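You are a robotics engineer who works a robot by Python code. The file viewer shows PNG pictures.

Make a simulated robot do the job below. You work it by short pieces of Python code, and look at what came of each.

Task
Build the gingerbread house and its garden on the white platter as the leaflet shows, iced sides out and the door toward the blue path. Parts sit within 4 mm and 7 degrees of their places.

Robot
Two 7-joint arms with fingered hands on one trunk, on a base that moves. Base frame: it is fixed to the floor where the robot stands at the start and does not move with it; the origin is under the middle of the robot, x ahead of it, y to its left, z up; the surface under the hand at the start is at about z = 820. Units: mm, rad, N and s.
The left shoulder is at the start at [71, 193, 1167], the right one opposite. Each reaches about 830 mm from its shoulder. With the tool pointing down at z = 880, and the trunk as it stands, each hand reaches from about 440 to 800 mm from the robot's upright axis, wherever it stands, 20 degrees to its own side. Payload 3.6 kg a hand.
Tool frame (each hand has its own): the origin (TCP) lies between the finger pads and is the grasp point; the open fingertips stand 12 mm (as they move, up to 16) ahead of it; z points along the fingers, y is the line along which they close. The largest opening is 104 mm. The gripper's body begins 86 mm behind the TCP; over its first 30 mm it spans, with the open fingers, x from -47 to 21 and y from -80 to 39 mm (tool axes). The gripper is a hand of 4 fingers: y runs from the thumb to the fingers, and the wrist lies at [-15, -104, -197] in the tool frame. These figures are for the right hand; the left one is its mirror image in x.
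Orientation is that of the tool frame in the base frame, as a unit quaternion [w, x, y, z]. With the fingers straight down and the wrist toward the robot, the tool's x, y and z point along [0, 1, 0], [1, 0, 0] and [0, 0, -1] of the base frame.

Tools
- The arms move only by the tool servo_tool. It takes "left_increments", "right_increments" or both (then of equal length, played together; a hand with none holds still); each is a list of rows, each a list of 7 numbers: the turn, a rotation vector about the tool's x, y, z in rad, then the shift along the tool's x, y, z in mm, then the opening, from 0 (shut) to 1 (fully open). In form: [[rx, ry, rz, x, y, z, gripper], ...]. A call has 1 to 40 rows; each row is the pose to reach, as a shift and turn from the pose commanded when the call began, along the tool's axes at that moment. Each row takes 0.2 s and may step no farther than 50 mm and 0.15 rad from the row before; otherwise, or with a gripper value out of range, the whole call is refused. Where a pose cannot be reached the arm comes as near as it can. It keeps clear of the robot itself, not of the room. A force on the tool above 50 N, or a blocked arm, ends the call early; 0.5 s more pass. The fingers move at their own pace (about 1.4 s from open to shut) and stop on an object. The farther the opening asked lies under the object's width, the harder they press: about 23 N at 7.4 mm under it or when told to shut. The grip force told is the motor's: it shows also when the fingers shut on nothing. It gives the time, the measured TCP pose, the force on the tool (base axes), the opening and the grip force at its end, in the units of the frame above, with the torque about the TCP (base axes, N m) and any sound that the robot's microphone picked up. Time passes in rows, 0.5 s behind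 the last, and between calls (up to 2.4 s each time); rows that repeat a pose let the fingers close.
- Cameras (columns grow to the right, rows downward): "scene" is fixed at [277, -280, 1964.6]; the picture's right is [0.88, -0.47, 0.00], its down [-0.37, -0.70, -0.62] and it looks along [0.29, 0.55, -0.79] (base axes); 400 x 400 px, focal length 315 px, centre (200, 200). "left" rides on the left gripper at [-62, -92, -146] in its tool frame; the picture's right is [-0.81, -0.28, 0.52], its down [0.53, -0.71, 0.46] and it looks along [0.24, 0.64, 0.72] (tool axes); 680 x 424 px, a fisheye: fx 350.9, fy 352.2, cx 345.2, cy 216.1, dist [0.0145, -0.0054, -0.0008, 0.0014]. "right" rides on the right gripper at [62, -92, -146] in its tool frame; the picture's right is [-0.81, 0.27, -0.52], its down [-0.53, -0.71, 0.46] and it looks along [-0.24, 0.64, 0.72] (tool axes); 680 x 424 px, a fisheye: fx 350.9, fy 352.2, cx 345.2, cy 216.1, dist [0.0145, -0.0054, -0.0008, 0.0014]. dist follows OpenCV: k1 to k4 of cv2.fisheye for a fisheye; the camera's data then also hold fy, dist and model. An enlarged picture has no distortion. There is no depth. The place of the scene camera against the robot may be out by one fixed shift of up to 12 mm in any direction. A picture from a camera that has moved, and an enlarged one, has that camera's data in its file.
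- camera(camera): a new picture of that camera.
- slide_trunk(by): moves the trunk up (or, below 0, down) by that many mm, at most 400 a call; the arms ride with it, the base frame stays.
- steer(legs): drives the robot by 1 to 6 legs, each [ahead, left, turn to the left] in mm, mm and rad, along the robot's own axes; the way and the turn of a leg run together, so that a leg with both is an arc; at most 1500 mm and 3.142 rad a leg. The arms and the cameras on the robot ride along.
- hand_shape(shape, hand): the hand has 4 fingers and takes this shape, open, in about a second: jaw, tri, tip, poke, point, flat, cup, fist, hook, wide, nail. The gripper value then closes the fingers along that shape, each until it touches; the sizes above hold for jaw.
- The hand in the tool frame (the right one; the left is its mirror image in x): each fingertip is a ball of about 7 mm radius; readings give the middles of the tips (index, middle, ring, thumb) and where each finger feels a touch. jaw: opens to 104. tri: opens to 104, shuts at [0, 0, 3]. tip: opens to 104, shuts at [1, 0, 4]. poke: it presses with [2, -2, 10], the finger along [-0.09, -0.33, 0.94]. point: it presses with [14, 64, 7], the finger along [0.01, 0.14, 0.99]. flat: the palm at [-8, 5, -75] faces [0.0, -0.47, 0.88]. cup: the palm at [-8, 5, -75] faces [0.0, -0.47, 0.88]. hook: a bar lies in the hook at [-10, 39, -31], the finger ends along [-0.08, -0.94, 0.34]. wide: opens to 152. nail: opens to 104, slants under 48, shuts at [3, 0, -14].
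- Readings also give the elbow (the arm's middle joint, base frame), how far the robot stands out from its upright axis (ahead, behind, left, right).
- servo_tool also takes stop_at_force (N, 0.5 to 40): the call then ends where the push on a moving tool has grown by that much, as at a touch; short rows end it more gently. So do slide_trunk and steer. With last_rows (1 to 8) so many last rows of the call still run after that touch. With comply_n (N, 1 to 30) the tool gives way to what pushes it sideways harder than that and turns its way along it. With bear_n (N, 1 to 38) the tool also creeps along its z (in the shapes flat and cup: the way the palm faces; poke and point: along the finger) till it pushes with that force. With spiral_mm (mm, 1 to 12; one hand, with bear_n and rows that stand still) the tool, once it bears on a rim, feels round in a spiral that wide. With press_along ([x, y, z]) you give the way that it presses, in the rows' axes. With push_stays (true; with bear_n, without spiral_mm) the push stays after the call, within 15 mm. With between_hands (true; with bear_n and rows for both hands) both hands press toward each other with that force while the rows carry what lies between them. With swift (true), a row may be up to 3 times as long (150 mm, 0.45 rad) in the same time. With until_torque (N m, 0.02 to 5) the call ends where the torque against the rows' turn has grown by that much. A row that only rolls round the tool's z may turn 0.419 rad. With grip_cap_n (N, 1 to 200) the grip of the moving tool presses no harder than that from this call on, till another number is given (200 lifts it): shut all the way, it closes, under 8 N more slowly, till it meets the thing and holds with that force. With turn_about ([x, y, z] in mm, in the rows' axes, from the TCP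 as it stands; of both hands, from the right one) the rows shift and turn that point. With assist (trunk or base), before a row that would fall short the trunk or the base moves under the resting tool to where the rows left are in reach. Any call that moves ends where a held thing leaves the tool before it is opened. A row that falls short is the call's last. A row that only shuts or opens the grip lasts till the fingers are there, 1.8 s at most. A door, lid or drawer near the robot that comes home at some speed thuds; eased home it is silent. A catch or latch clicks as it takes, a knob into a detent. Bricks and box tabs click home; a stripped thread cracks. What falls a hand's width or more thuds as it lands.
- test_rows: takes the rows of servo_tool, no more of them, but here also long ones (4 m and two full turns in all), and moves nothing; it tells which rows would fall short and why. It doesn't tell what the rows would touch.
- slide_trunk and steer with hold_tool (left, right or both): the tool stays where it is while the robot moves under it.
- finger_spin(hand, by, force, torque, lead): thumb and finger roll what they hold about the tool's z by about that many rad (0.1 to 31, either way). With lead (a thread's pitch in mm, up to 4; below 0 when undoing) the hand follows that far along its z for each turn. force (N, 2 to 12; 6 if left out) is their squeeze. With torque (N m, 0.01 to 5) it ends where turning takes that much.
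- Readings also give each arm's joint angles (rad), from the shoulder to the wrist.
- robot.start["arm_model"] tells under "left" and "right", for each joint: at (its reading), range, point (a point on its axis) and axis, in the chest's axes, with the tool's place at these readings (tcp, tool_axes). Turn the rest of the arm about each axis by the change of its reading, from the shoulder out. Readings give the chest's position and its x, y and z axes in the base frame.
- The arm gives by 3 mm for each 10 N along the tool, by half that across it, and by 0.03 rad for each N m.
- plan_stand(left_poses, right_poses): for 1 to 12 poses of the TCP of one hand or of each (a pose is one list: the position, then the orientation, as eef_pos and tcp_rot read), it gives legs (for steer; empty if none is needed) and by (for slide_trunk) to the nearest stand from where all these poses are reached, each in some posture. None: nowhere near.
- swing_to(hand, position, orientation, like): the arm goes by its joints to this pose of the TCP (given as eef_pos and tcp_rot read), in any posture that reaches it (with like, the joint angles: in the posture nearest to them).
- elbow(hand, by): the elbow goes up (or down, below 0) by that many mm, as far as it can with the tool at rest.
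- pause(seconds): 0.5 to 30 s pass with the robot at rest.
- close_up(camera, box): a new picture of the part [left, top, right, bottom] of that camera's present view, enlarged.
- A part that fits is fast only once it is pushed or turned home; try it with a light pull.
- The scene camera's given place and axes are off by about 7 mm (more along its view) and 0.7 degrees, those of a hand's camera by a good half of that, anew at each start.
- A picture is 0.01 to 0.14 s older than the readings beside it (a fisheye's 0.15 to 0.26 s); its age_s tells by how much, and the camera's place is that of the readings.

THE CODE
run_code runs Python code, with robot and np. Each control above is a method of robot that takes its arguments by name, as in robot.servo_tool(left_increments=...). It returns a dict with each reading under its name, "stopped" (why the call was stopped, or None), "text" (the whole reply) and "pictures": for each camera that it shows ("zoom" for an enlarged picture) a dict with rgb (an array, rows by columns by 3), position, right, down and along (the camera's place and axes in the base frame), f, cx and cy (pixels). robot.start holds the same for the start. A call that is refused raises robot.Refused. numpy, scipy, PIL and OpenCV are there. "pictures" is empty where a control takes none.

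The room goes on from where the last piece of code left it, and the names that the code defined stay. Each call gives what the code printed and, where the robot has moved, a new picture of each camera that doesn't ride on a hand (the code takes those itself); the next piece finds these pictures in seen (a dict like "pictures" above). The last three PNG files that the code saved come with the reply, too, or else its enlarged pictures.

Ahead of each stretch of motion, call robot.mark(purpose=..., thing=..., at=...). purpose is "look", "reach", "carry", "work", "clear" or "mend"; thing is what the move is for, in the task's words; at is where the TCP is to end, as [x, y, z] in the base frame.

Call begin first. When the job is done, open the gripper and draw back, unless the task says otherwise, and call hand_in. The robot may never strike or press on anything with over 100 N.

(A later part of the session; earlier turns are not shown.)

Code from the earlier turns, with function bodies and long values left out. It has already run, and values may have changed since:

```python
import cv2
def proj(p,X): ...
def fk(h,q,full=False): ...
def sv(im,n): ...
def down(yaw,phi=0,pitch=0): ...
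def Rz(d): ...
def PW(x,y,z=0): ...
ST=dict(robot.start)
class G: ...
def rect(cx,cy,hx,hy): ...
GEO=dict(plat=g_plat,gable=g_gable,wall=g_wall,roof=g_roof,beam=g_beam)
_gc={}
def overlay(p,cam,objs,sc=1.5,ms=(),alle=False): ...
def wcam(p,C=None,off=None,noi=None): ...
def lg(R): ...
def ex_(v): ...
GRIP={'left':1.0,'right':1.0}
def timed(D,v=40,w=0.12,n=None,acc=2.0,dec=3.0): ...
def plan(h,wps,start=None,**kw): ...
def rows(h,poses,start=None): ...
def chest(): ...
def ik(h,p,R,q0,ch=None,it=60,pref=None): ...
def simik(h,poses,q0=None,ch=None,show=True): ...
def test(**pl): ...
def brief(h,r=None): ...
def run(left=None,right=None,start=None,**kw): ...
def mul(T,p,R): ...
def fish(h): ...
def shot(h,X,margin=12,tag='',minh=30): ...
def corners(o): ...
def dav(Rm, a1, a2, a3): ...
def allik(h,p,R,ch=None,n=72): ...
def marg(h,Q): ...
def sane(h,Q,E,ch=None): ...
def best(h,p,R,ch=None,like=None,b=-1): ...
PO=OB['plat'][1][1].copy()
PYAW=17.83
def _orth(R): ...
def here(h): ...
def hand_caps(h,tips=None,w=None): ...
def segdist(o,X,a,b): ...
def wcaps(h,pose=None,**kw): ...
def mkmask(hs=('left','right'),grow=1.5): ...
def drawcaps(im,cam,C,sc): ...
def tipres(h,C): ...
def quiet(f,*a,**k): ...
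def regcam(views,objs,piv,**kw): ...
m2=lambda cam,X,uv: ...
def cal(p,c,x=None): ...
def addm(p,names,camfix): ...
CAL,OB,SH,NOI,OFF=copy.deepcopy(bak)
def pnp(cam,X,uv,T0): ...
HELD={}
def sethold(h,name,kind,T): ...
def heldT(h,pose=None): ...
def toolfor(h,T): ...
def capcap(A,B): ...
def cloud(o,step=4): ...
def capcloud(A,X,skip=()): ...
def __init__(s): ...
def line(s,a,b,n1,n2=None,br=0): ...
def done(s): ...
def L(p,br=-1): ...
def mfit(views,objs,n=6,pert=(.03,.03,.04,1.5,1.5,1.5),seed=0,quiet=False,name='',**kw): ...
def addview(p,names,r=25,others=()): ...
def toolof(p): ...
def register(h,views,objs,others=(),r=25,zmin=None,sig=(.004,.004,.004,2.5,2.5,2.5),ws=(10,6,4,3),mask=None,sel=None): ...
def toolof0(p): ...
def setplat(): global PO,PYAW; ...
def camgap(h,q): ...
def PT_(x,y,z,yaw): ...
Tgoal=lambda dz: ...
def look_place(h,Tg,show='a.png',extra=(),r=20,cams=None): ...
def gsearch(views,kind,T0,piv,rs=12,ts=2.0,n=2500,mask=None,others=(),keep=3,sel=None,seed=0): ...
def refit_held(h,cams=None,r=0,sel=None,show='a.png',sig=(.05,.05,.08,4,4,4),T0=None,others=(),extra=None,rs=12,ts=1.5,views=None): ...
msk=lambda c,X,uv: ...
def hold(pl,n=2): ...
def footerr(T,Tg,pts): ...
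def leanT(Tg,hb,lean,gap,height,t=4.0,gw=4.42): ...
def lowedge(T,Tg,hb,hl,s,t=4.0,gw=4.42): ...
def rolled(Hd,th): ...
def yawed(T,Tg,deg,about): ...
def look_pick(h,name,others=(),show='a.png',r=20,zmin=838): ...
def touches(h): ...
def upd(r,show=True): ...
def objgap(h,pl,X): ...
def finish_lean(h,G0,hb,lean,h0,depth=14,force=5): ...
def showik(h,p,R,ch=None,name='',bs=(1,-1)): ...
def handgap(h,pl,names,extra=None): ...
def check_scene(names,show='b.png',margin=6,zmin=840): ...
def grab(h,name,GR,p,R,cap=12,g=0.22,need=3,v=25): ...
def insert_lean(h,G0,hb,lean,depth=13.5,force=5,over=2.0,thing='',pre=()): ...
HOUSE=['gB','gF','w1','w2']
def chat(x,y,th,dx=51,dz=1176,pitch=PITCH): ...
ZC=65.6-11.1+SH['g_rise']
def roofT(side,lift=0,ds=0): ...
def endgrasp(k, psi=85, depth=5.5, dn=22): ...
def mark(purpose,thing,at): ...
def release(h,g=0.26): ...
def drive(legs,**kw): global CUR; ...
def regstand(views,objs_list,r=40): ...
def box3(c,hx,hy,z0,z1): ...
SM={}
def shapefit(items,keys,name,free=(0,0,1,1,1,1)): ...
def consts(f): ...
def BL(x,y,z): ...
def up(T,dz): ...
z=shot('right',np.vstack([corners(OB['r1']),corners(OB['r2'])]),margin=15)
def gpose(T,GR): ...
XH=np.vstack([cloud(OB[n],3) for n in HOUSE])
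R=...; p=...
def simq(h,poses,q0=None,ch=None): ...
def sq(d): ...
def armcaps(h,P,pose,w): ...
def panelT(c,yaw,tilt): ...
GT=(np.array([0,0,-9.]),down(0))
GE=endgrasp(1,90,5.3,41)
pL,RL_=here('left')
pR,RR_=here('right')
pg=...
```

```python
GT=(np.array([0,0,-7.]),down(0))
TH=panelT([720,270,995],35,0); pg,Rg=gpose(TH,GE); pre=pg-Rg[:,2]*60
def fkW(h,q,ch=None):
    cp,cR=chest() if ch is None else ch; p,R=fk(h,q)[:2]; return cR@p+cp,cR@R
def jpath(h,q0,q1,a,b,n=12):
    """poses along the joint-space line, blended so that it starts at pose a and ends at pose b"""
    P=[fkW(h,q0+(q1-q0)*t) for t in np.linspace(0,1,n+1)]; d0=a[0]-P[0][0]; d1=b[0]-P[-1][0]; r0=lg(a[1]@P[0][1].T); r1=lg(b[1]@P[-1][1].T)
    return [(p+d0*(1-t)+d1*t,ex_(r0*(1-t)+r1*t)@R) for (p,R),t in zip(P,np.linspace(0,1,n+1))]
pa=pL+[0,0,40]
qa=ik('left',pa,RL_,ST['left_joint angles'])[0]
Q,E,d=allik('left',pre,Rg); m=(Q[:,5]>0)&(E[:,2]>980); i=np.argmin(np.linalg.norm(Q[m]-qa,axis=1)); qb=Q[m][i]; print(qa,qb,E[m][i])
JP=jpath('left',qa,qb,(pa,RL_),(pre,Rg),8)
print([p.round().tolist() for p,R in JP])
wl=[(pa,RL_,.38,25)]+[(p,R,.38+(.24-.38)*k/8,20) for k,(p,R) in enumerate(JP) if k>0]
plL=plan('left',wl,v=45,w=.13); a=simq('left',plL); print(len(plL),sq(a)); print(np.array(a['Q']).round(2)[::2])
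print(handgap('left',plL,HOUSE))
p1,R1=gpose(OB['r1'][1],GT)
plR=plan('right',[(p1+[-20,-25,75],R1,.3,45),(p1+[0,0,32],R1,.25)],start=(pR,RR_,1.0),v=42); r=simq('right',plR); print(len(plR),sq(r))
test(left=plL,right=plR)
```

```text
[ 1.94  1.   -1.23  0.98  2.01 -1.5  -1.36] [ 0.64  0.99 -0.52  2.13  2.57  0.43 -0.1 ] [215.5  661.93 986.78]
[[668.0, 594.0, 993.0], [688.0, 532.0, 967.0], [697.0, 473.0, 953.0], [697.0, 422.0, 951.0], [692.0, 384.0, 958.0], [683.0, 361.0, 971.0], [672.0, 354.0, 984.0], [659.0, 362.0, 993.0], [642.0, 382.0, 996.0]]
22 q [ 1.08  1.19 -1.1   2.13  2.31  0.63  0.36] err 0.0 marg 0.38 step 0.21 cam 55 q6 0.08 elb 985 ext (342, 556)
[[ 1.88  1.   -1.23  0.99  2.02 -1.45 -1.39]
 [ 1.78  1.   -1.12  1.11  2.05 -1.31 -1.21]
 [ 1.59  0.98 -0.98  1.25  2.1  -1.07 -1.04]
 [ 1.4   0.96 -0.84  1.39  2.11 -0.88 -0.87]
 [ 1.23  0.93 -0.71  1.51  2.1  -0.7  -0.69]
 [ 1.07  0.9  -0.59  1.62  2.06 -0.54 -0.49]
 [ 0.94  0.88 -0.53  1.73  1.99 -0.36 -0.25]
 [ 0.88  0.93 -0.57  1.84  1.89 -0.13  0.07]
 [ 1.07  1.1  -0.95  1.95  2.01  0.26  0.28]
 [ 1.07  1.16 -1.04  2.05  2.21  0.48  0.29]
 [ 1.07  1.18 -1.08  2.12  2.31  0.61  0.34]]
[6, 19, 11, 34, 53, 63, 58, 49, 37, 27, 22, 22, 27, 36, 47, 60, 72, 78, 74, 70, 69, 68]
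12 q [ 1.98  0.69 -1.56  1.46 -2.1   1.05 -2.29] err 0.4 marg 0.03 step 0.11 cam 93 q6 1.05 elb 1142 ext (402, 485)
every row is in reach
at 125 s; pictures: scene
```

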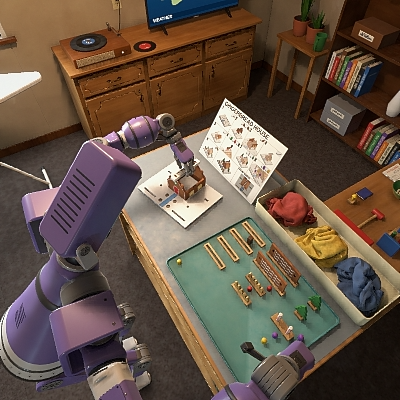

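```python
bump=[0,38,55,52,40,26,14,5,0]
wl=[(pa+[0,0,5],RL_,.38,22)]+[(p+[0,0,bump[k]],R,.38+(.24-.38)*k/8,20) for k,(p,R) in enumerate(JP) if k>0]
plL=plan('left',wl,v=45,w=.13); a=simq('left',plL); print(len(plL),sq(a))
hg=handgap('left',plL,HOUSE); print(hg)
XH=np.vstack([cloud(OB[n],5) for n in HOUSE])
fg=[capcloud([(P[3],P[5],55)],XH)[0] for P in a['P']]; print(min(fg))
assert min(hg[2:])>20 and min(fg)>20
mark('reach','roof panel',p1)
upd(robot.hand_shape(shape='tri',hand='right')); GRIP['right']=1.0
pR,RR_=here('right')
plR=plan('right',[(p1+[-20,-25,75],R1,.3,45),(p1+[0,0,32],R1,.25)],start=(pR,RR_,1.0),n=17)
run(left=plL,right=plR)
look_pick('right','r1',others=[OB['r2']])
p,R=here('right'); print((p-OB['r1'][1][1])@OB['r1'][1][0],np.degrees(lg(R@R1.T)),ST['right_fingertips'])
```

```text
22 q [ 1.11  1.19 -1.14  2.13  2.31  0.64  0.37] err 0.0 marg 0.38 step 0.21 cam 52 q6 0.08 elb 1005 ext (342, 556)
[6, 30, 35, 54, 79, 96, 107, 100, 83, 67, 55, 47, 44, 46, 53, 63, 75, 80, 76, 71, 69, 68]
42.8
t 130.2 rows 22 stopped: None left joints allow a turn about the tool's z of: [0.349, -0.175] | right joints allow a turn about the tool's z of: [1.745, -0.349]
left pos [642.62 380.27 994.78] F [-0.1, 0.3, 0.1] T [0.03, 0.04, 0.03] w 25.9 gf 0.0 q [ 0.64  0.99 -0.53  2.14  2.57  0.44 -0.11] elb [218.2, 662.0, 986.0]
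   off target [ 0.77 -1.34 -1.22] [ 0.26 -0.17  0.04]
right pos [752.24  49.21 931.66] F [0.3, 0.0, 0.3] T [0.01, 0.0, -0.01] w 27.1 gf 0.1 q [ 1.8   0.67 -1.26  1.47 -2.22  1.19 -2.4 ] elb [420.8, -146.9, 1099.6]
   off target [-0.33  0.79  0.12] [-0.06 -0.02 -0.02]
Traceback (most recent call last):
  File "code103", line 13, in <module>
    look_pick('right','r1',others=[OB['r2']])
    ~~~~~~~~~^^^^^^^^^^^^^^^^^^^^^^^^^^^^^^^^
  File "code57", line 13, in look_pick
    z=shot(h,corners(OB[name]),tag='tray'); register(h,[z],[OB[name]],others=[OB[n] for n in others],r=r,zmin=zmin,sig=(.002,.002,.002,2.5,2.5,2.5))
                                                                              ~~^^^
TypeError: unhashable type: 'numpy.ndarray'
at 130 s; pictures: scene, 615_zoom.png
```

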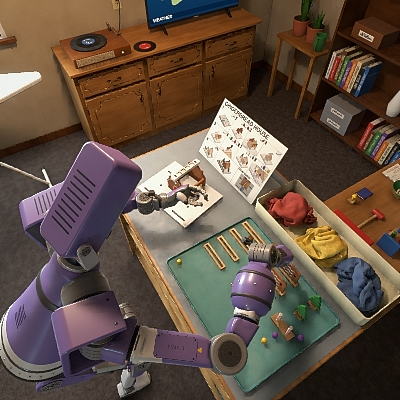

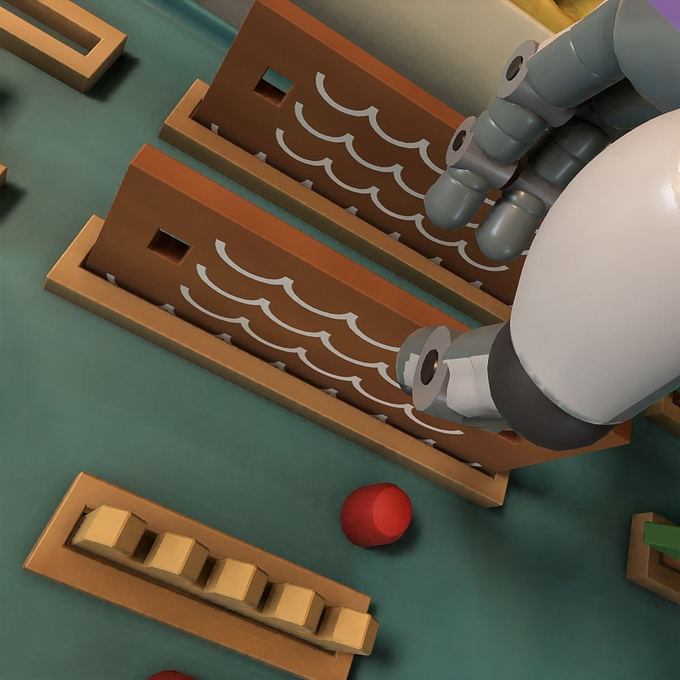

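```python
z=shot('right',np.vstack([corners(OB['r1']),corners(OB['r2'])]),tag='tray')
register('right',[z],[OB['r1'],OB['r2']],r=20,zmin=838,sig=(.002,.002,.002,2.5,2.5,2.5))
sv(overlay(z,wcam(z),[OB['r1'],OB['r2']],1.3),'a.png')
p,R=here('right'); print((p-OB['r1'][1][1])@OB['r1'][1][0],np.degrees(lg(R@R1.T)),ST['right_fingertips'])
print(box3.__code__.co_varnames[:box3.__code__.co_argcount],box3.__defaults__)
a=fish('left');b=fish('right'); sv(np.vstack([a['rgb'],b['rgb']]),'b.png')
print(list(SM.keys()))
```

```text
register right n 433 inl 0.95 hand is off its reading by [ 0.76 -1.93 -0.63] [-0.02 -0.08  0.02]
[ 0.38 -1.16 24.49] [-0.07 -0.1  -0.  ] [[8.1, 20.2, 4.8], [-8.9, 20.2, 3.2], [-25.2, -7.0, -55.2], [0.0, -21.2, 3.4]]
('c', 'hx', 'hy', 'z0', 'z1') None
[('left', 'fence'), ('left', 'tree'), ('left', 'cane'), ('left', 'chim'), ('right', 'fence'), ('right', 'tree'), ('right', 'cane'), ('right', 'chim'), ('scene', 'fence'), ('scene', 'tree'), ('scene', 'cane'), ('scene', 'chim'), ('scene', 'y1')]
at 130 s; pictures: a.png, b.png
```

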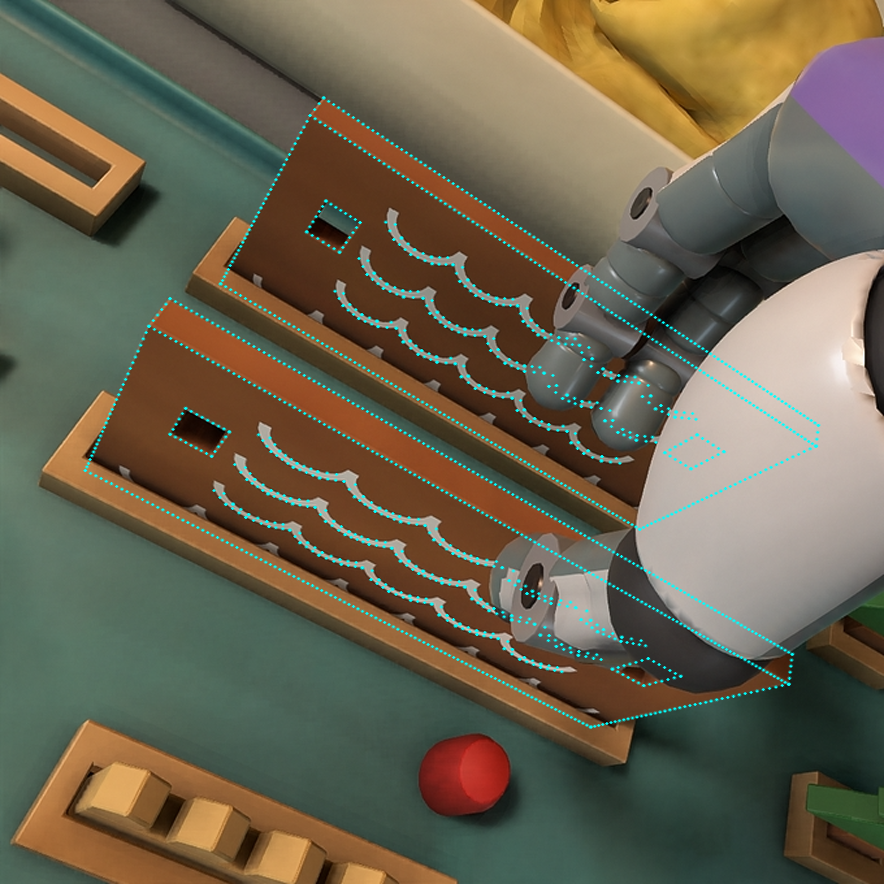

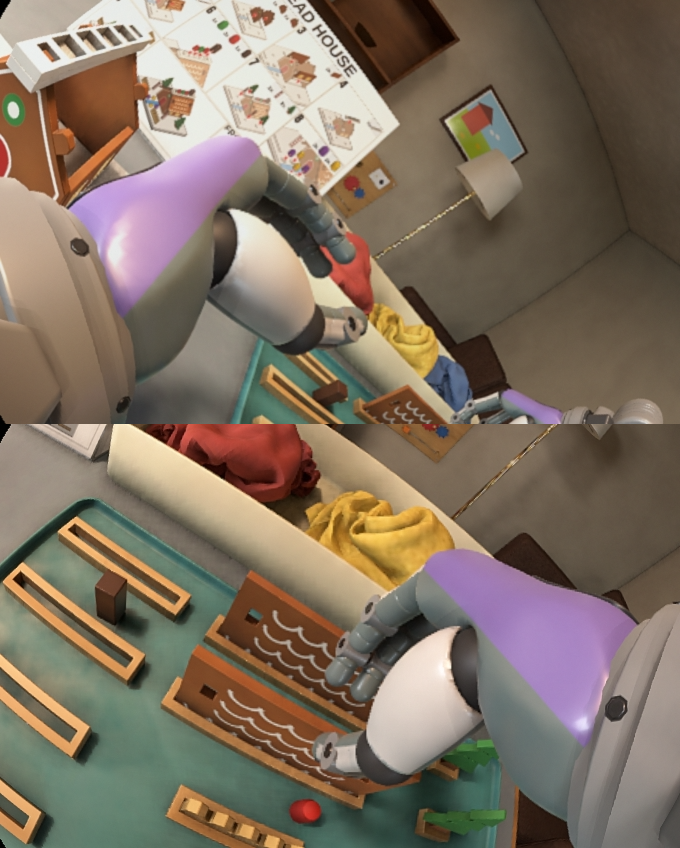

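```python
SV={}
def stash(h,tag):
    for n,X in dict(chim=box3((774,208),14,14,822,864),fence2=box3((690,36),12,50,822,862),fence1=box3((625,30),12,50,822,862),red2=box3((722,7),12,12,822,848),red1=box3((657,41),12,12,822,848),tree1=box3((762,-118),12,26,822,910),tree2=box3((828,-115),12,26,822,910)).items():
        try:
            uv=proj(wcam(fish(h)),X.mean(0)[None])[0] if h!='scene' else (200,200)
            if 0<uv[0]<680 and 0<uv[1]<424: SV[tag,n]=shot(h,X,margin=8,tag=n)
        except Exception as e: print(n,e)
stash('right','R1'); print(list(SV))
grab('right','r1',GT,p1,R1,cap=12,g=0.22)
T=refit_held('right',cams=['right'],rs=8,ts=1.2,others=[OB['r2']],sel=lambda e: e[:,2].min()>-70 or abs(e[0,2]-e[1,2])>30)
```

```text
chim 'list' object has no attribute 'mean'
fence2 'list' object has no attribute 'mean'
fence1 'list' object has no attribute 'mean'
red2 'list' object has no attribute 'mean'
red1 'list' object has no attribute 'mean'
tree1 'list' object has no attribute 'mean'
tree2 'list' object has no attribute 'mean'
[]
t 132.7 rows 5 stopped: None right_touch: [[9.0, 3.5, 3.7], [-8.7, 3.3, 3.7], -, [0.3, -3.1, 3.0]] | right joints allow a turn about the tool's z of: [1.571, -0.349]
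right pos [751.57  51.09 900.21] F [-0.2, 0.7, 0.2] T [-0.01, -0.02, 0.01] w 1.7 gf 12.3 q [ 1.75  0.66 -1.28  1.45 -2.26  1.13 -2.38] elb [417.7, -147.1, 1090.9]
   off target [-1.    2.67  0.67] [-0.05 -0.06  0.01]
[[8.5, 8.0, 3.6], [-9.0, 7.2, 3.8], [-24.5, -7.2, -57.2], [-0.1, -9.1, 3.1]]
fit held r1 n 250 of 252 med 0.20 inl 0.95 rot [ 0.02 -0.01  0.01] t [-0.01 -0.01  0.  ] sd [0.25 0.15 0.15] [0.24 0.19 0.41]
   in tool [-0.73 -0.16 -6.13] turned in hand by [ 0.39  0.01 -0.  ] world [751.44  50.35 906.34] [-0.03  0.29  3.54]
at 133 s; pictures: scene, a.png
```

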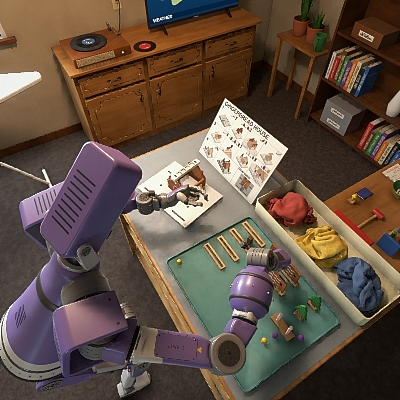

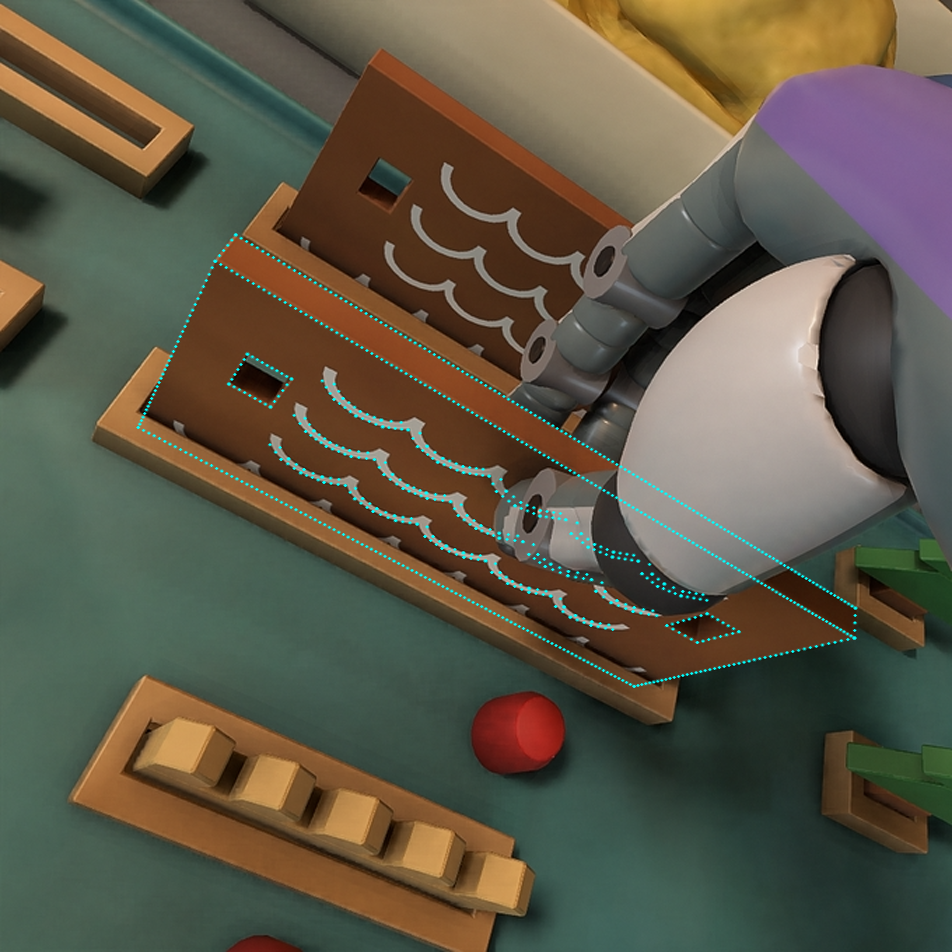

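```python
_b3=box3
def box3(c,hx,hy,z0,z1): return np.array([[c[0]+a*hx,c[1]+b*hy,z] for a in(-1,1) for b in(-1,1) for z in(z0,z1)],float)
z=shot('right',corners(OB['r2']),tag='tray'); register('right',[z],[OB['r2']],others=[('roof',heldT('right'))],r=15,zmin=838,sig=(.002,.002,.002,2.5,2.5,2.5))
stash('right','R1'); print(list(SV))
p,R=here('right'); ph,Rh=toolfor('right',TH)
pl=hold(plan('right',[(p+[0,0,24],R,0,6),(p+[-5,20,85],R,0,50),(ph,Rh,0)],v=36,acc=3))
print([np.round(a[0]-p).tolist() for a in pl]); r=simq('right',pl); print(sq(r))
CL=wcaps('left'); print([capcloud(CL,cloud(('roof',heldT('right',ps)),8))[0] for ps in pl])
mark('carry','roof panel',ph)
run(right=pl)
a=fish('left');b=fish('right'); sv(np.vstack([a['rgb'],b['rgb']]),'b.png')
```

```text
register right n 198 inl 0.95 hand is off its reading by [ 1.77 -1.8  -0.38] [ 0.   -0.03 -0.01]
[('R1', 'chim'), ('R1', 'fence2'), ('R1', 'red2'), ('R1', 'tree1'), ('R1', 'tree2')]
[[0.0, 0.0, 6.0], [-0.0, 0.0, 22.0], [-2.0, 8.0, 48.0], [-5.0, 23.0, 75.0], [-9.0, 51.0, 91.0], [-14.0, 82.0, 99.0], [-18.0, 113.0, 106.0], [-23.0, 144.0, 113.0], [-27.0, 175.0, 120.0], [-31.0, 201.0, 126.0], [-33.0, 216.0, 130.0], [-34.0, 221.0, 131.0], [-34.0, 221.0, 131.0], [-34.0, 221.0, 131.0]]
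q [ 2.23  0.29 -1.61  1.32 -1.73  1.03 -2.64] err 0.0 marg 0.36 step 0.12 cam 93 q6 1.03 elb 1107 ext (478, 509)
[269.4, 264.8, 252.2, 233.5, 205.2, 174.4, 144.0, 114.4, 85.9, 63.5, 51.0, 46.7, 46.7, 46.7]
t 135.6 rows 14 stopped: None left_mean force: [0.01, 0.04, 0.09] | right_mean force: [-0.06, 0.41, -1.13] | right_touch: [[7.8, 3.3, 4.5], [-7.7, 2.8, 4.5], -, [0.6, -3.4, 3.1]] | right joints allow a turn about the tool's z of: [1.571, -0.175]
right pos [ 717.35  269.33 1032.14] F [-0.3, 0.4, -0.8] T [0.02, -0.02, 0.01] w 1.1 gf 12.2 q [ 2.    0.25 -1.23  1.31 -1.98  1.26 -2.72] elb [474.5, -27.2, 1150.9]
   off target [-2.4  -1.39  1.27] [0.13 0.26 0.13]
at 136 s; pictures: scene, b.png
```

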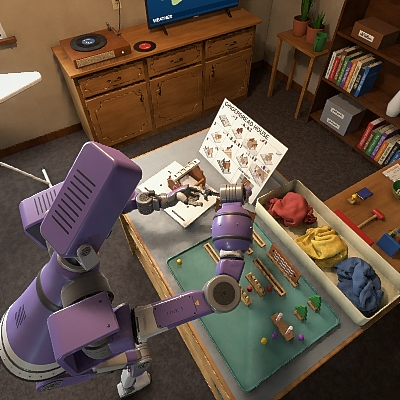

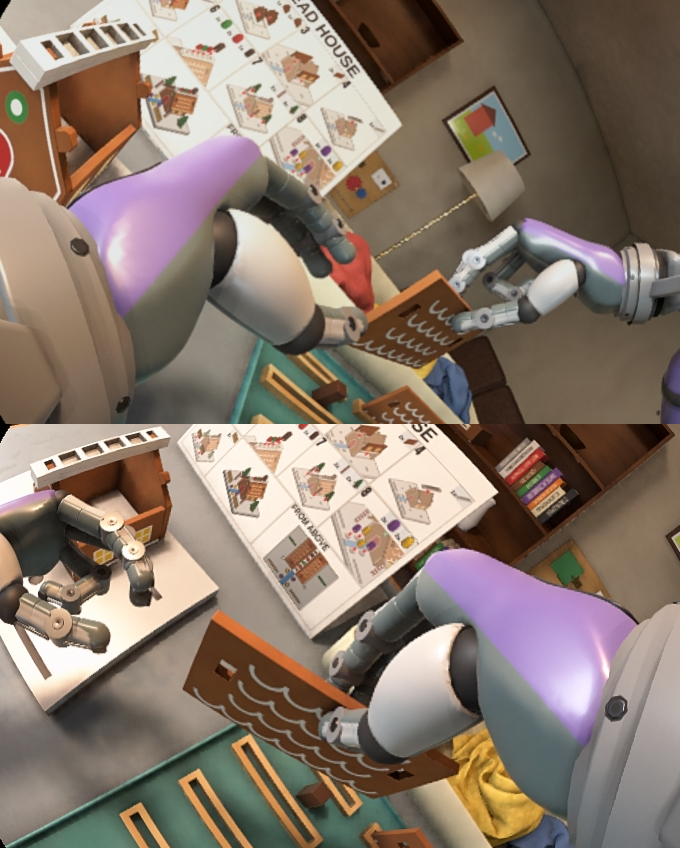

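```python
def reg_house(h,show=None,r=20,extra=()):
    X=np.vstack([corners(OB[n]) for n in HOUSE]+[[PW(x,y,0) for x in(-165,75) for y in(-160,160)]]); c=wcam(fish(h)); uv=proj(c,X); ok=(uv[:,0]>0)&(uv[:,0]<680)&(uv[:,1]>0)&(uv[:,1]<424)&((X-c['position'])@c['along']>20)
    z=shot(h,X[ok],margin=10,tag='house'); oth=[(v[1],heldT(k)) for k,v in HELD.items()]+list(extra)
    objs=[OB['plat']]+[OB[n] for n in HOUSE]; mk0=mkmask()
    def mk(cam,X,uv):
        L=(X-PO)@Rz(PYAW); return mk0(cam,X,uv)|(L[:,2]<-0.5)
    register(h,[z],objs,others=oth,r=r,mask=mk)
    if show: sv(overlay(z,wcam(z),objs+oth,1.3),show)
    return z
reg_house('left','a.png'); reg_house('right','b.png')
T=refit_held('right',cams=['right','left'],rs=8,ts=1.5,show='c.png')
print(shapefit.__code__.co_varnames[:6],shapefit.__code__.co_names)
```

```text
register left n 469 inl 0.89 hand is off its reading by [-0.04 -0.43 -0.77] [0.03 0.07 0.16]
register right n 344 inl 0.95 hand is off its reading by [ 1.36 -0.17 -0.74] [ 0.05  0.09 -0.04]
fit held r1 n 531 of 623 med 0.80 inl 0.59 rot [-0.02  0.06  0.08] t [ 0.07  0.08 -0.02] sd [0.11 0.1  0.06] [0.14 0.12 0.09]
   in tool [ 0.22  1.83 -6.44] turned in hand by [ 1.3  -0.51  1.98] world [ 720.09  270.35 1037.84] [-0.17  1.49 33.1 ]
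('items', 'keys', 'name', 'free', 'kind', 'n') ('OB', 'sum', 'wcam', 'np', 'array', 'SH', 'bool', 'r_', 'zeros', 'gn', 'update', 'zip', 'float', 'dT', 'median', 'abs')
at 136 s; pictures: a.png, b.png, c.png
```

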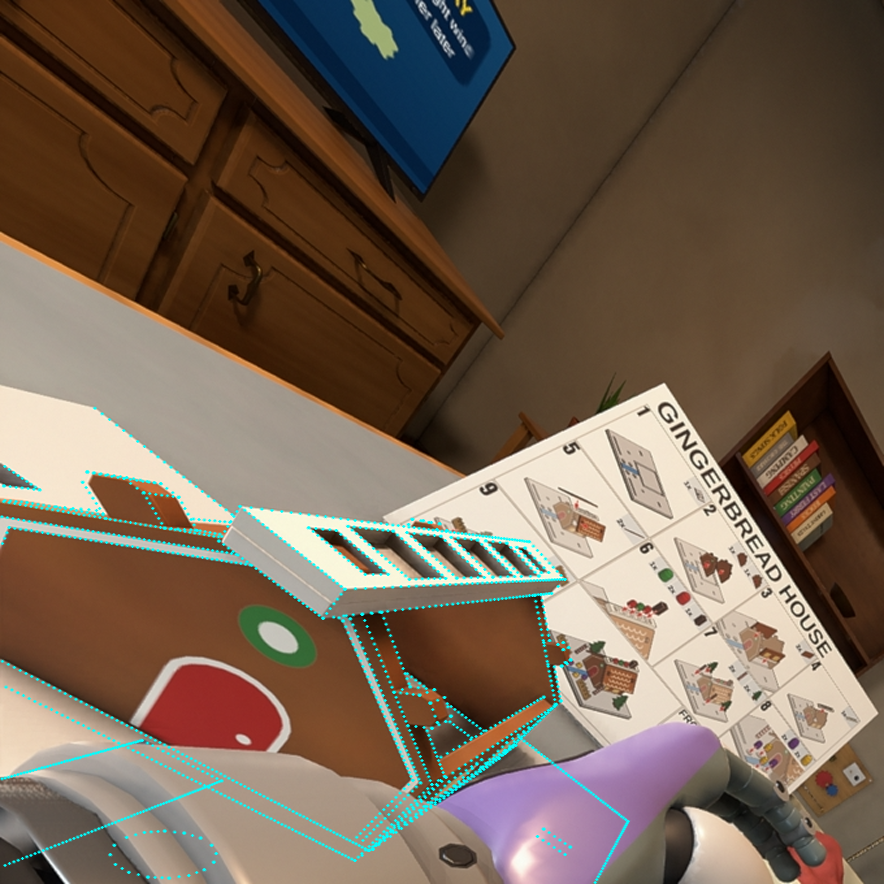

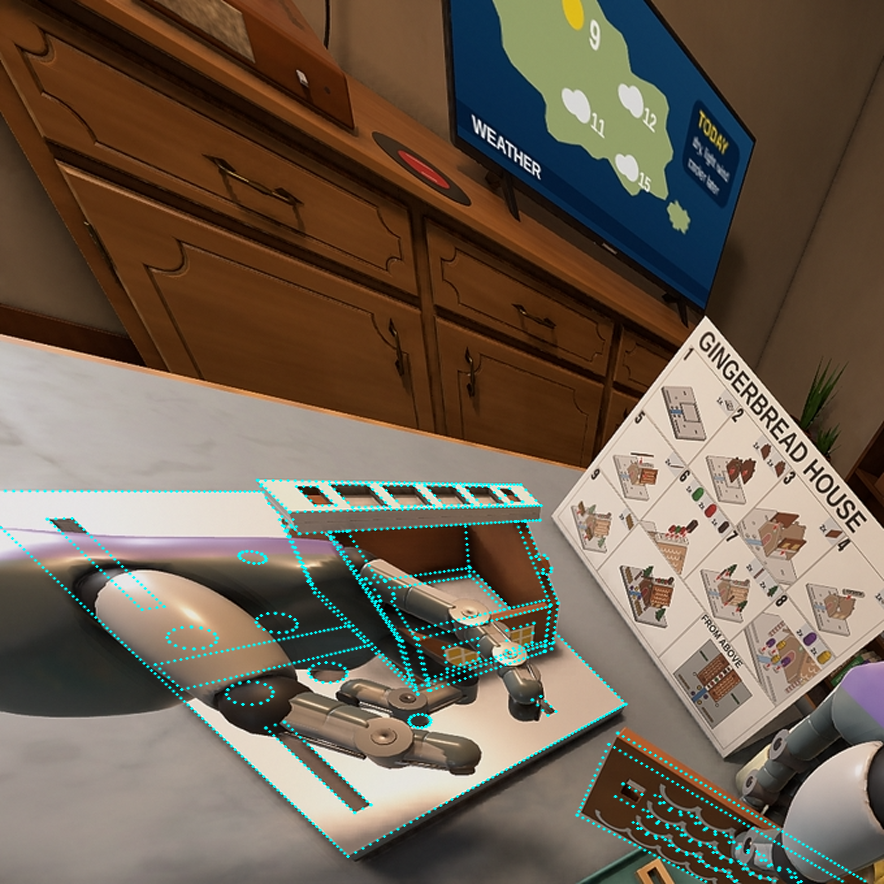

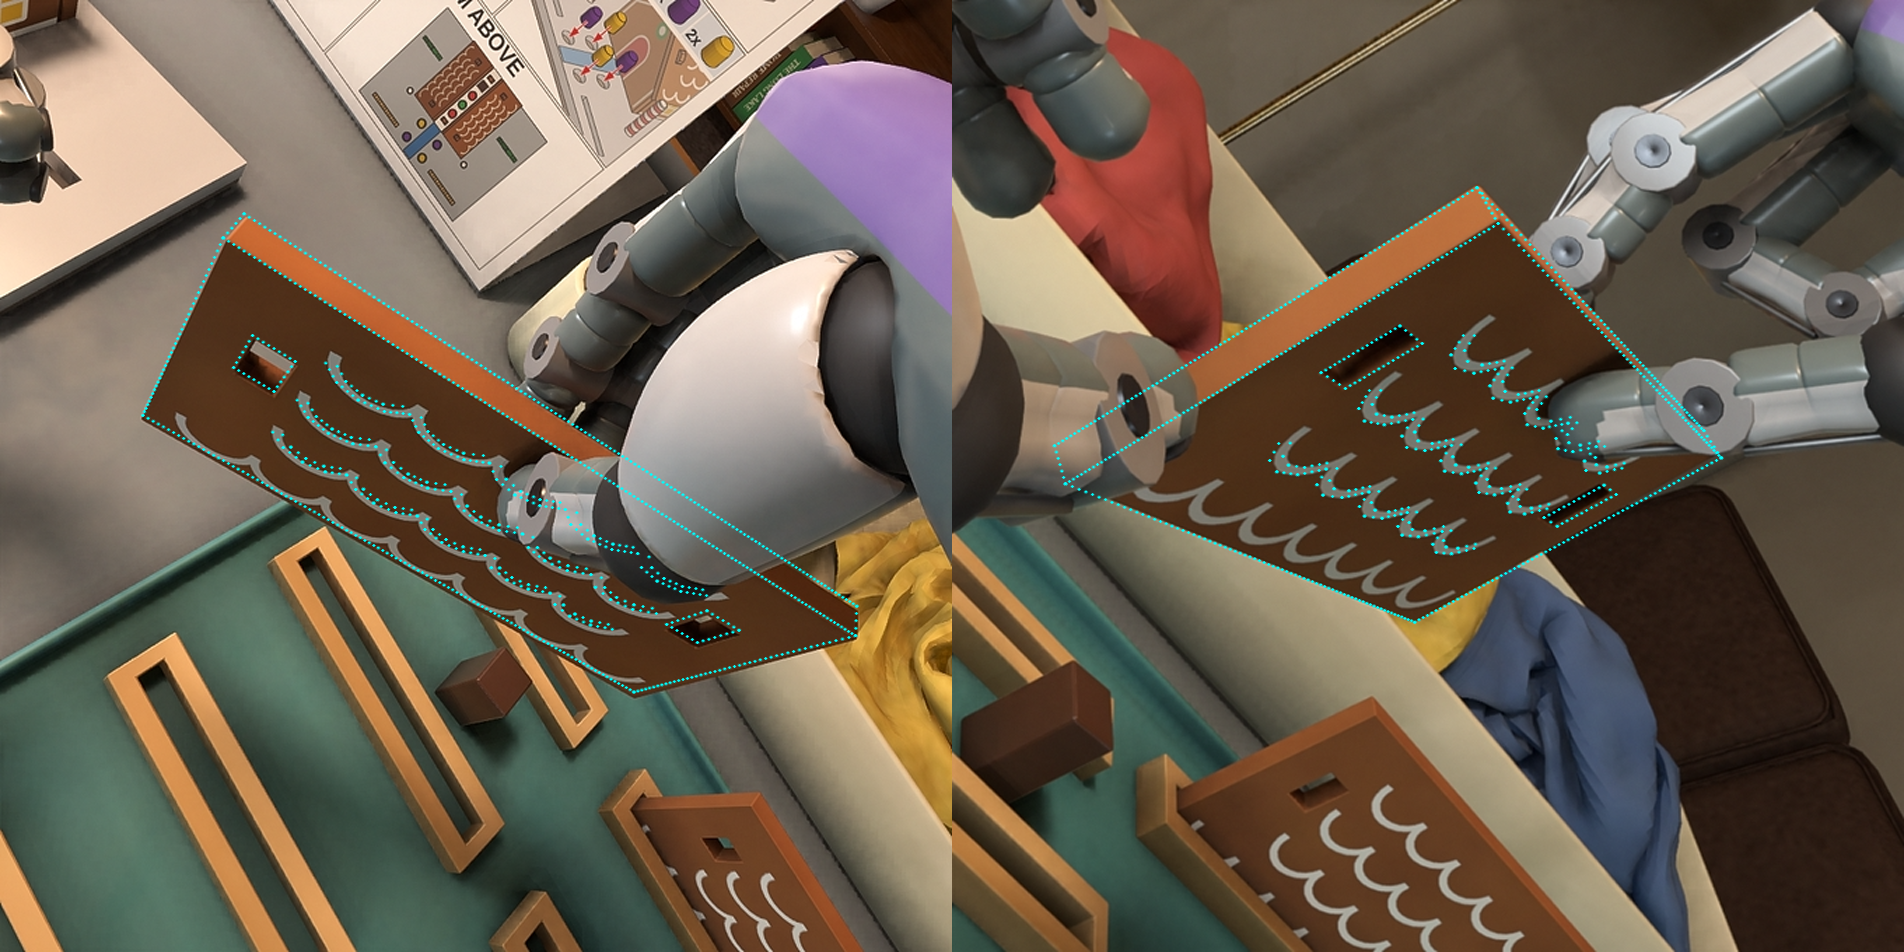

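```python
def g_roof(s):
    g=G(); t=s['r_t']; g.prism(rect(0,-s['r_h']/2,s['r_hl'],s['r_h']/2),-t,t,0)
    for k in(-1,1):
        for m in(-1,1): g.loop([[m*t,a,b] for a,b in rect(k*s['r_hy'],-s['r_hz'],s['r_a'],s['r_b'])],[m,0,0])
    th=np.radians(np.linspace(210,330,5))
    for row in range(4):
        for c in(range(-2,3) if row<3 else range(-3,4)):
            for d in(-1,1):
                rr=(s['r_p']/2+d*s['i_h'])*1.023; g.loop([[-t-0.2,c*s['r_p']+rr*np.cos(a),-s['r_z0']-row*s['r_dz']+rr*np.sin(a)] for a in th],[-1,0,0],False,br=-d)
    return g.done()
GEO['roof']=g_roof; _gc.clear()
T0=heldT('right')
Tl=refit_held('right',cams=['left'],rs=4,ts=1.5,show='a.png',T0=T0)
Tr=refit_held('right',cams=['right'],rs=4,ts=1.5,show='b.png',T0=T0)
print((Tl[1]-Tr[1])@Tr[0],np.degrees(lg(Tr[0].T@Tl[0])))
print('grasp point diff',(gpose(Tl,GE)[0]-gpose(Tr,GE)[0])@Tr[0])
```

```text
fit held r1 n 366 of 367 med 0.38 inl 0.91 rot [ 0. -0. -0.] t [-0.  0.  0.] sd [0.09 0.14 0.07] [0.58 0.39 0.17]
   in tool [-1.19  3.09 -6.16] turned in hand by [ 0.87  0.27 -0.08] world [ 721.92  269.92 1037.57] [ 0.07  2.37 33.19]
fit held r1 n 393 of 395 med 0.24 inl 0.88 rot [-0.01  0.    0.  ] t [0. 0. 0.] sd [0.19 0.1  0.11] [0.16 0.2  0.29]
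   in tool [-0.5   1.4  -6.38] turned in hand by [0.06 0.01 0.15] world [ 720.15  269.51 1037.78] [ 0.08  2.43 33.05]
[ 1.71 -0.63 -0.14] [-0.01 -0.06  0.15]
grasp point diff [ 1.56 -0.63 -0.16]
at 136 s; pictures: a.png, b.png
```

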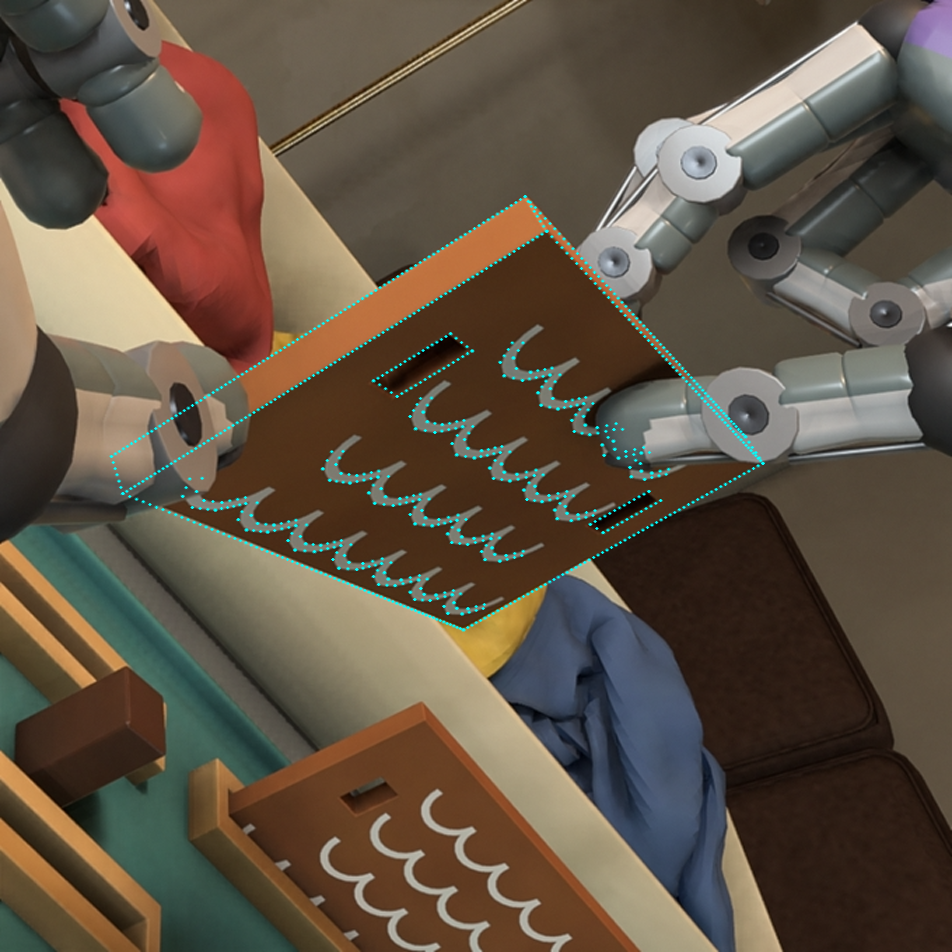

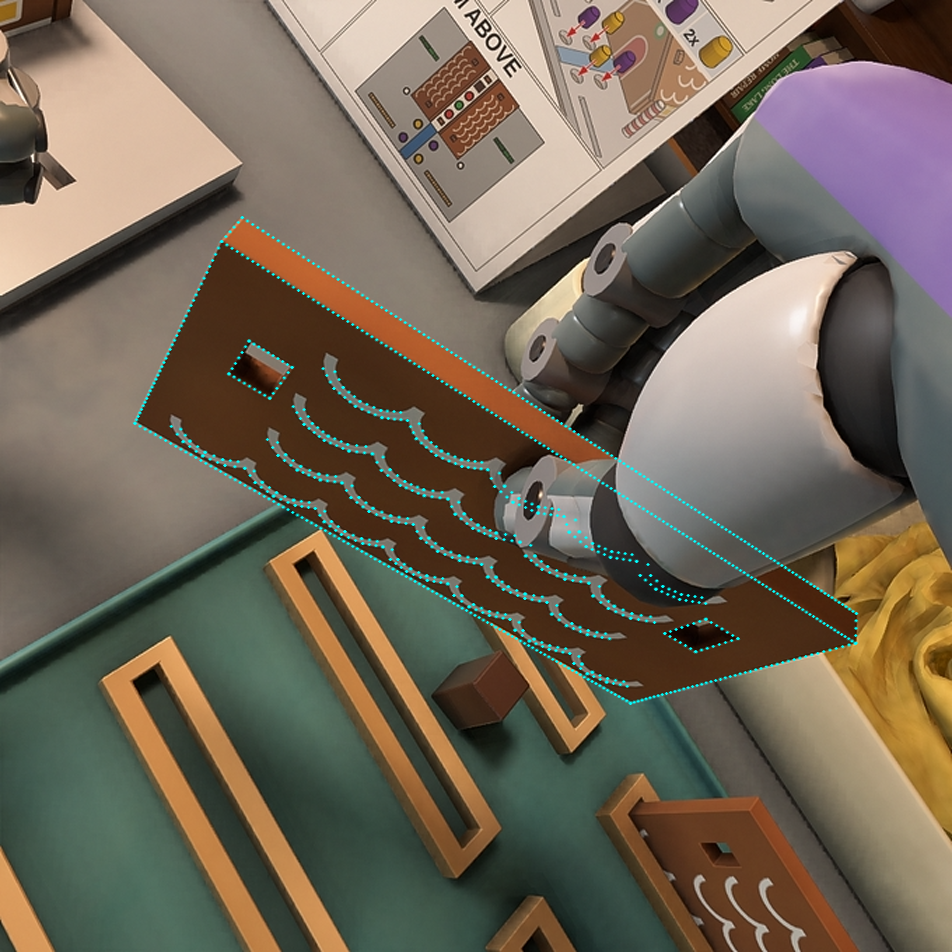

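```python
GE=endgrasp(1,90,5.0,41)
pg,Rg=gpose(Tl,GE)
pl=hold(plan('left',[(pg-Rg[:,2]*18,Rg,.24,10),(pg,Rg,.2)],v=18,acc=1.5,dec=2.5))
mark('reach','roof panel',pg)
run(left=pl)
Tl=refit_held('right',cams=['left'],rs=3,ts=1.5,show='a.png',T0=Tl)
p,R=here('left'); pg,Rg=gpose(Tl,GE); print('needed move in tool',(pg-p)@R,np.degrees(lg(R.T@Rg)),ST['left_fingertips'])
```

```text
t 137.3 rows 8 stopped: None left_mean force: [-0.19, -0.01, 0.1] | right_mean force: [-0.01, 0.19, -0.41] | right_touch: [[7.9, 3.5, 3.8], [-7.9, 2.8, 4.0], -, [0.5, -4.0, 3.3]] | left joints allow a turn about the tool's z of: [0.524, -0.175]
left pos [677.31 335.86 998.73] F [-0.2, -0.2, -0.5] T [0.02, -0.01, -0.01] w 19.7 gf 0.0 q [ 0.94  0.91 -0.78  2.05  2.71  0.51 -0.18] elb [270.9, 640.5, 982.9]
   off target [-1.26  2.76  2.03] [-0.11  0.14 -0.04]
fit held r1 n 317 of 321 med 0.31 inl 0.91 rot [-0.    0.01 -0.  ] t [ 0.01 -0.   -0.  ] sd [0.11 0.15 0.09] [0.58 0.37 0.19]
   in tool [-0.22  3.28 -7.34] turned in hand by [-0.09 -0.01 -0.02] world [ 720.13  270.94 1039.37] [-0.01  2.29 33.07]
needed move in tool [ 0.38 -1.15  1.22] [ 0.08 -0.06  0.27] [[-7.3, 15.8, 4.3], [9.0, 16.4, 3.7], [25.9, -8.1, -54.6], [0.1, -17.0, 2.9]]
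at 137 s; pictures: scene, a.png
```

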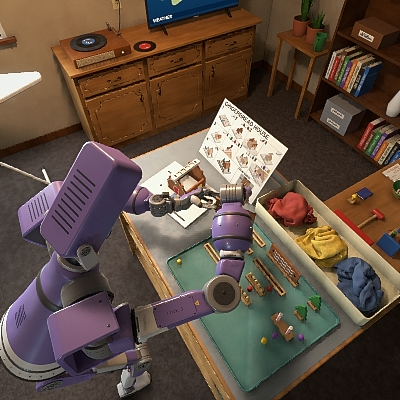

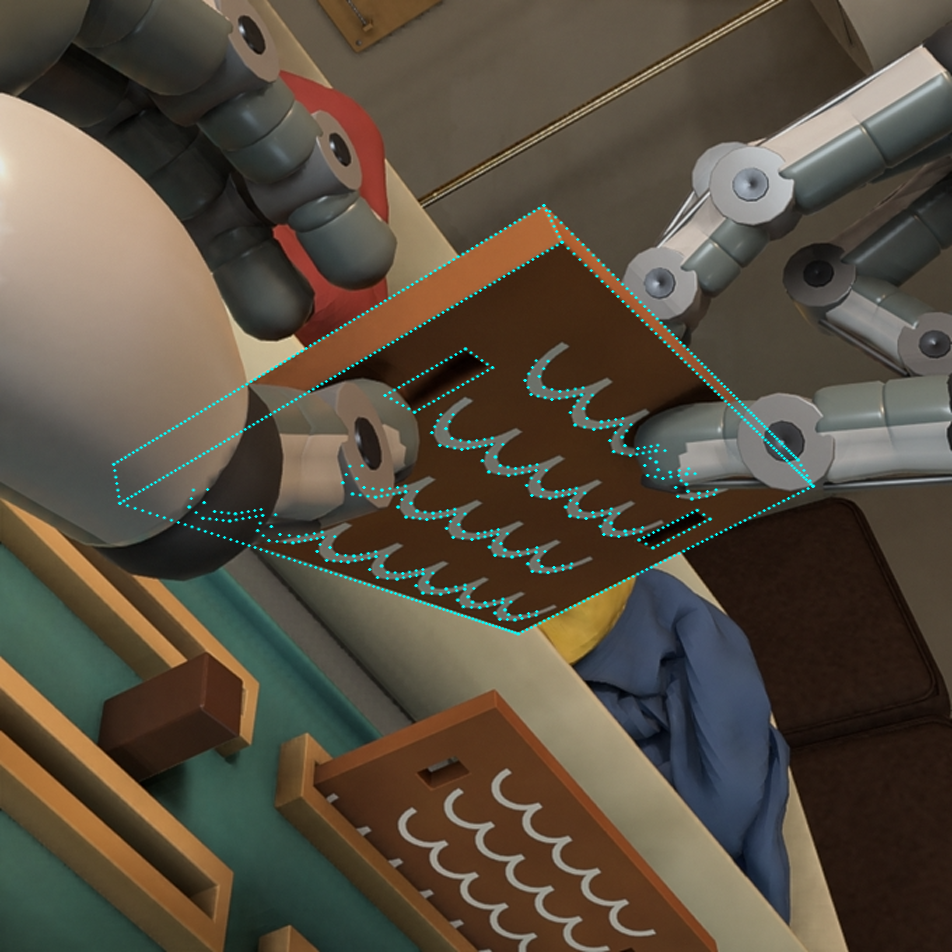

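```python
def tipcheck(h,hc,Th,Tc,name='b.png',sc=1.4,margin=25):
    """draw h's fingertips, placed by the panel's pose seen from h (Th), in camera hc, where the panel has pose Tc"""
    p,R=here(h); tips=np.array(ST[h+'_fingertips'])[[0,1,3]]; L=((tips@R.T+p)-Th[1])@Th[0]; W=L@Tc[0].T+Tc[1]; print('tips in panel',L)
    z=shot(hc,W,margin=margin); c=wcam(z); im=overlay(z,c,[('roof',Tc)],sc)
    sv(drawcaps(im,c,[(w,w+1e-3,7.2) for w in W],sc),name); return z
Tr=refit_held('right',cams=['right'],rs=3,ts=1.5,show=None,T0=Tr)
z=tipcheck('left','right',Tl,Tr)
```

```text
fit held r1 n 379 of 379 med 0.23 inl 0.88 rot [-0.01 -0.    0.  ] t [-0.    0.01  0.01] sd [0.23 0.11 0.13] [0.19 0.22 0.36]
   in tool [-0.5   1.35 -6.46] turned in hand by [ 0.07  0.01 -0.  ] world [ 718.71  269.61 1038.48] [-0.    2.36 33.07]
tips in panel [[ 16.99  73.49 -33.4 ]
 [ 17.52  74.1  -49.7 ]
 [-15.84  74.84 -40.64]]
at 137 s; pictures: b.png
```

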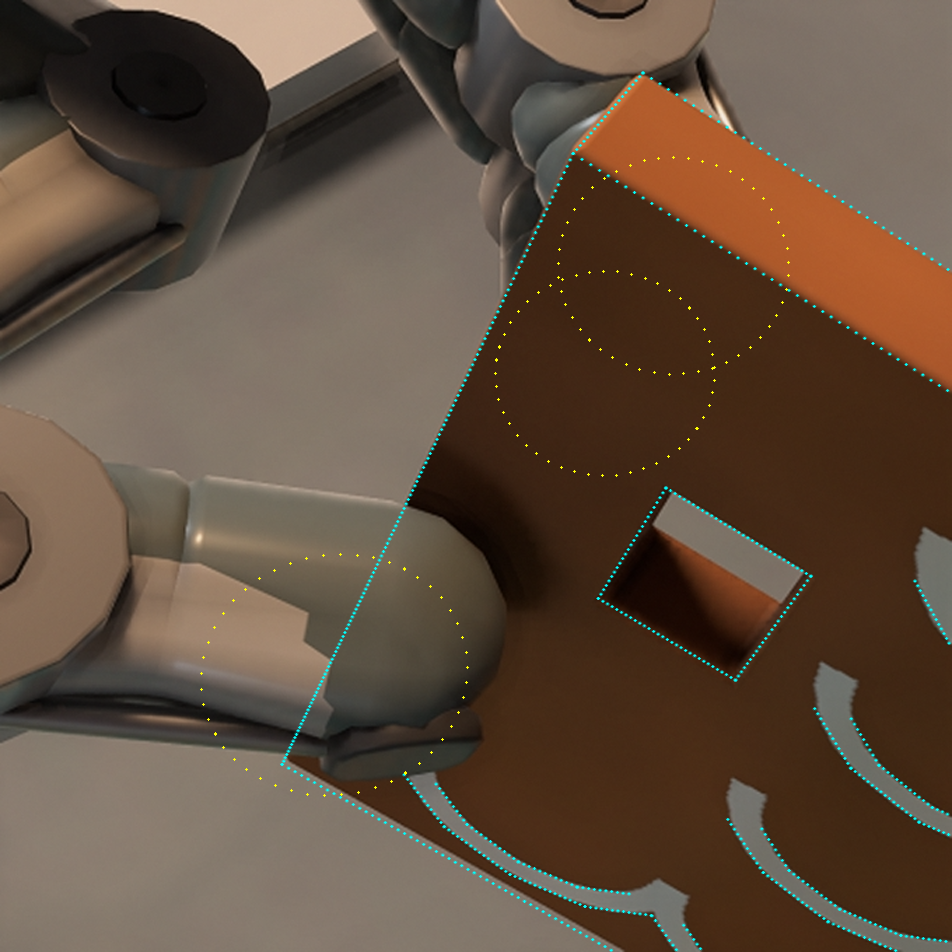

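```python
def tipim(h,hc,Th,Tc,idx=(0,1,3),margin=22):
    p,R=here(h); tips=np.array(ST[h+'_fingertips'])[list(idx)]; L=((tips@R.T+p)-Th[1])@Th[0]; W=L@Tc[0].T+Tc[1]; print(h,'in',hc,L.round(1).tolist())
    z=shot(hc,W,margin=margin); c=wcam(z); im=overlay(z,c,[('roof',Tc)],1.0)
    im=np.clip(255*(im/255.)**0.7,0,255).astype(np.uint8)
    return cv2.resize(drawcaps(im,c,[(w,w+1e-3,7.2) for w in W],1.0),(680,680))
sv(np.vstack([np.hstack([tipim('left','left',Tl,Tl),tipim('right','left',Tr,Tl)]),np.hstack([tipim('left','right',Tl,Tr),tipim('right','right',Tr,Tr)])]),'a.png')
print(CAL)
```

```text
left in left [[17.0, 73.5, -33.4], [17.5, 74.1, -49.7], [-15.8, 74.8, -40.6]]
right in left [[6.9, 9.6, -10.1], [5.8, -8.2, -10.9], [-9.6, 0.6, -9.9]]
left in right [[17.0, 73.5, -33.4], [17.5, 74.1, -49.7], [-15.8, 74.8, -40.6]]
right in right [[6.9, 9.6, -10.1], [5.8, -8.2, -10.9], [-9.6, 0.6, -9.9]]
{'scene': array([0.  , 0.  , 0.  , 1.99, 5.55, 4.38, 0.  ]), 'left': array([ 0.  ,  0.  ,  0.  ,  3.02, -3.01, -3.72, -0.  ]), 'right': array([-0.  ,  0.01,  0.  , -0.69, -1.23,  6.25, -0.  ])}
at 137 s; pictures: a.png
```

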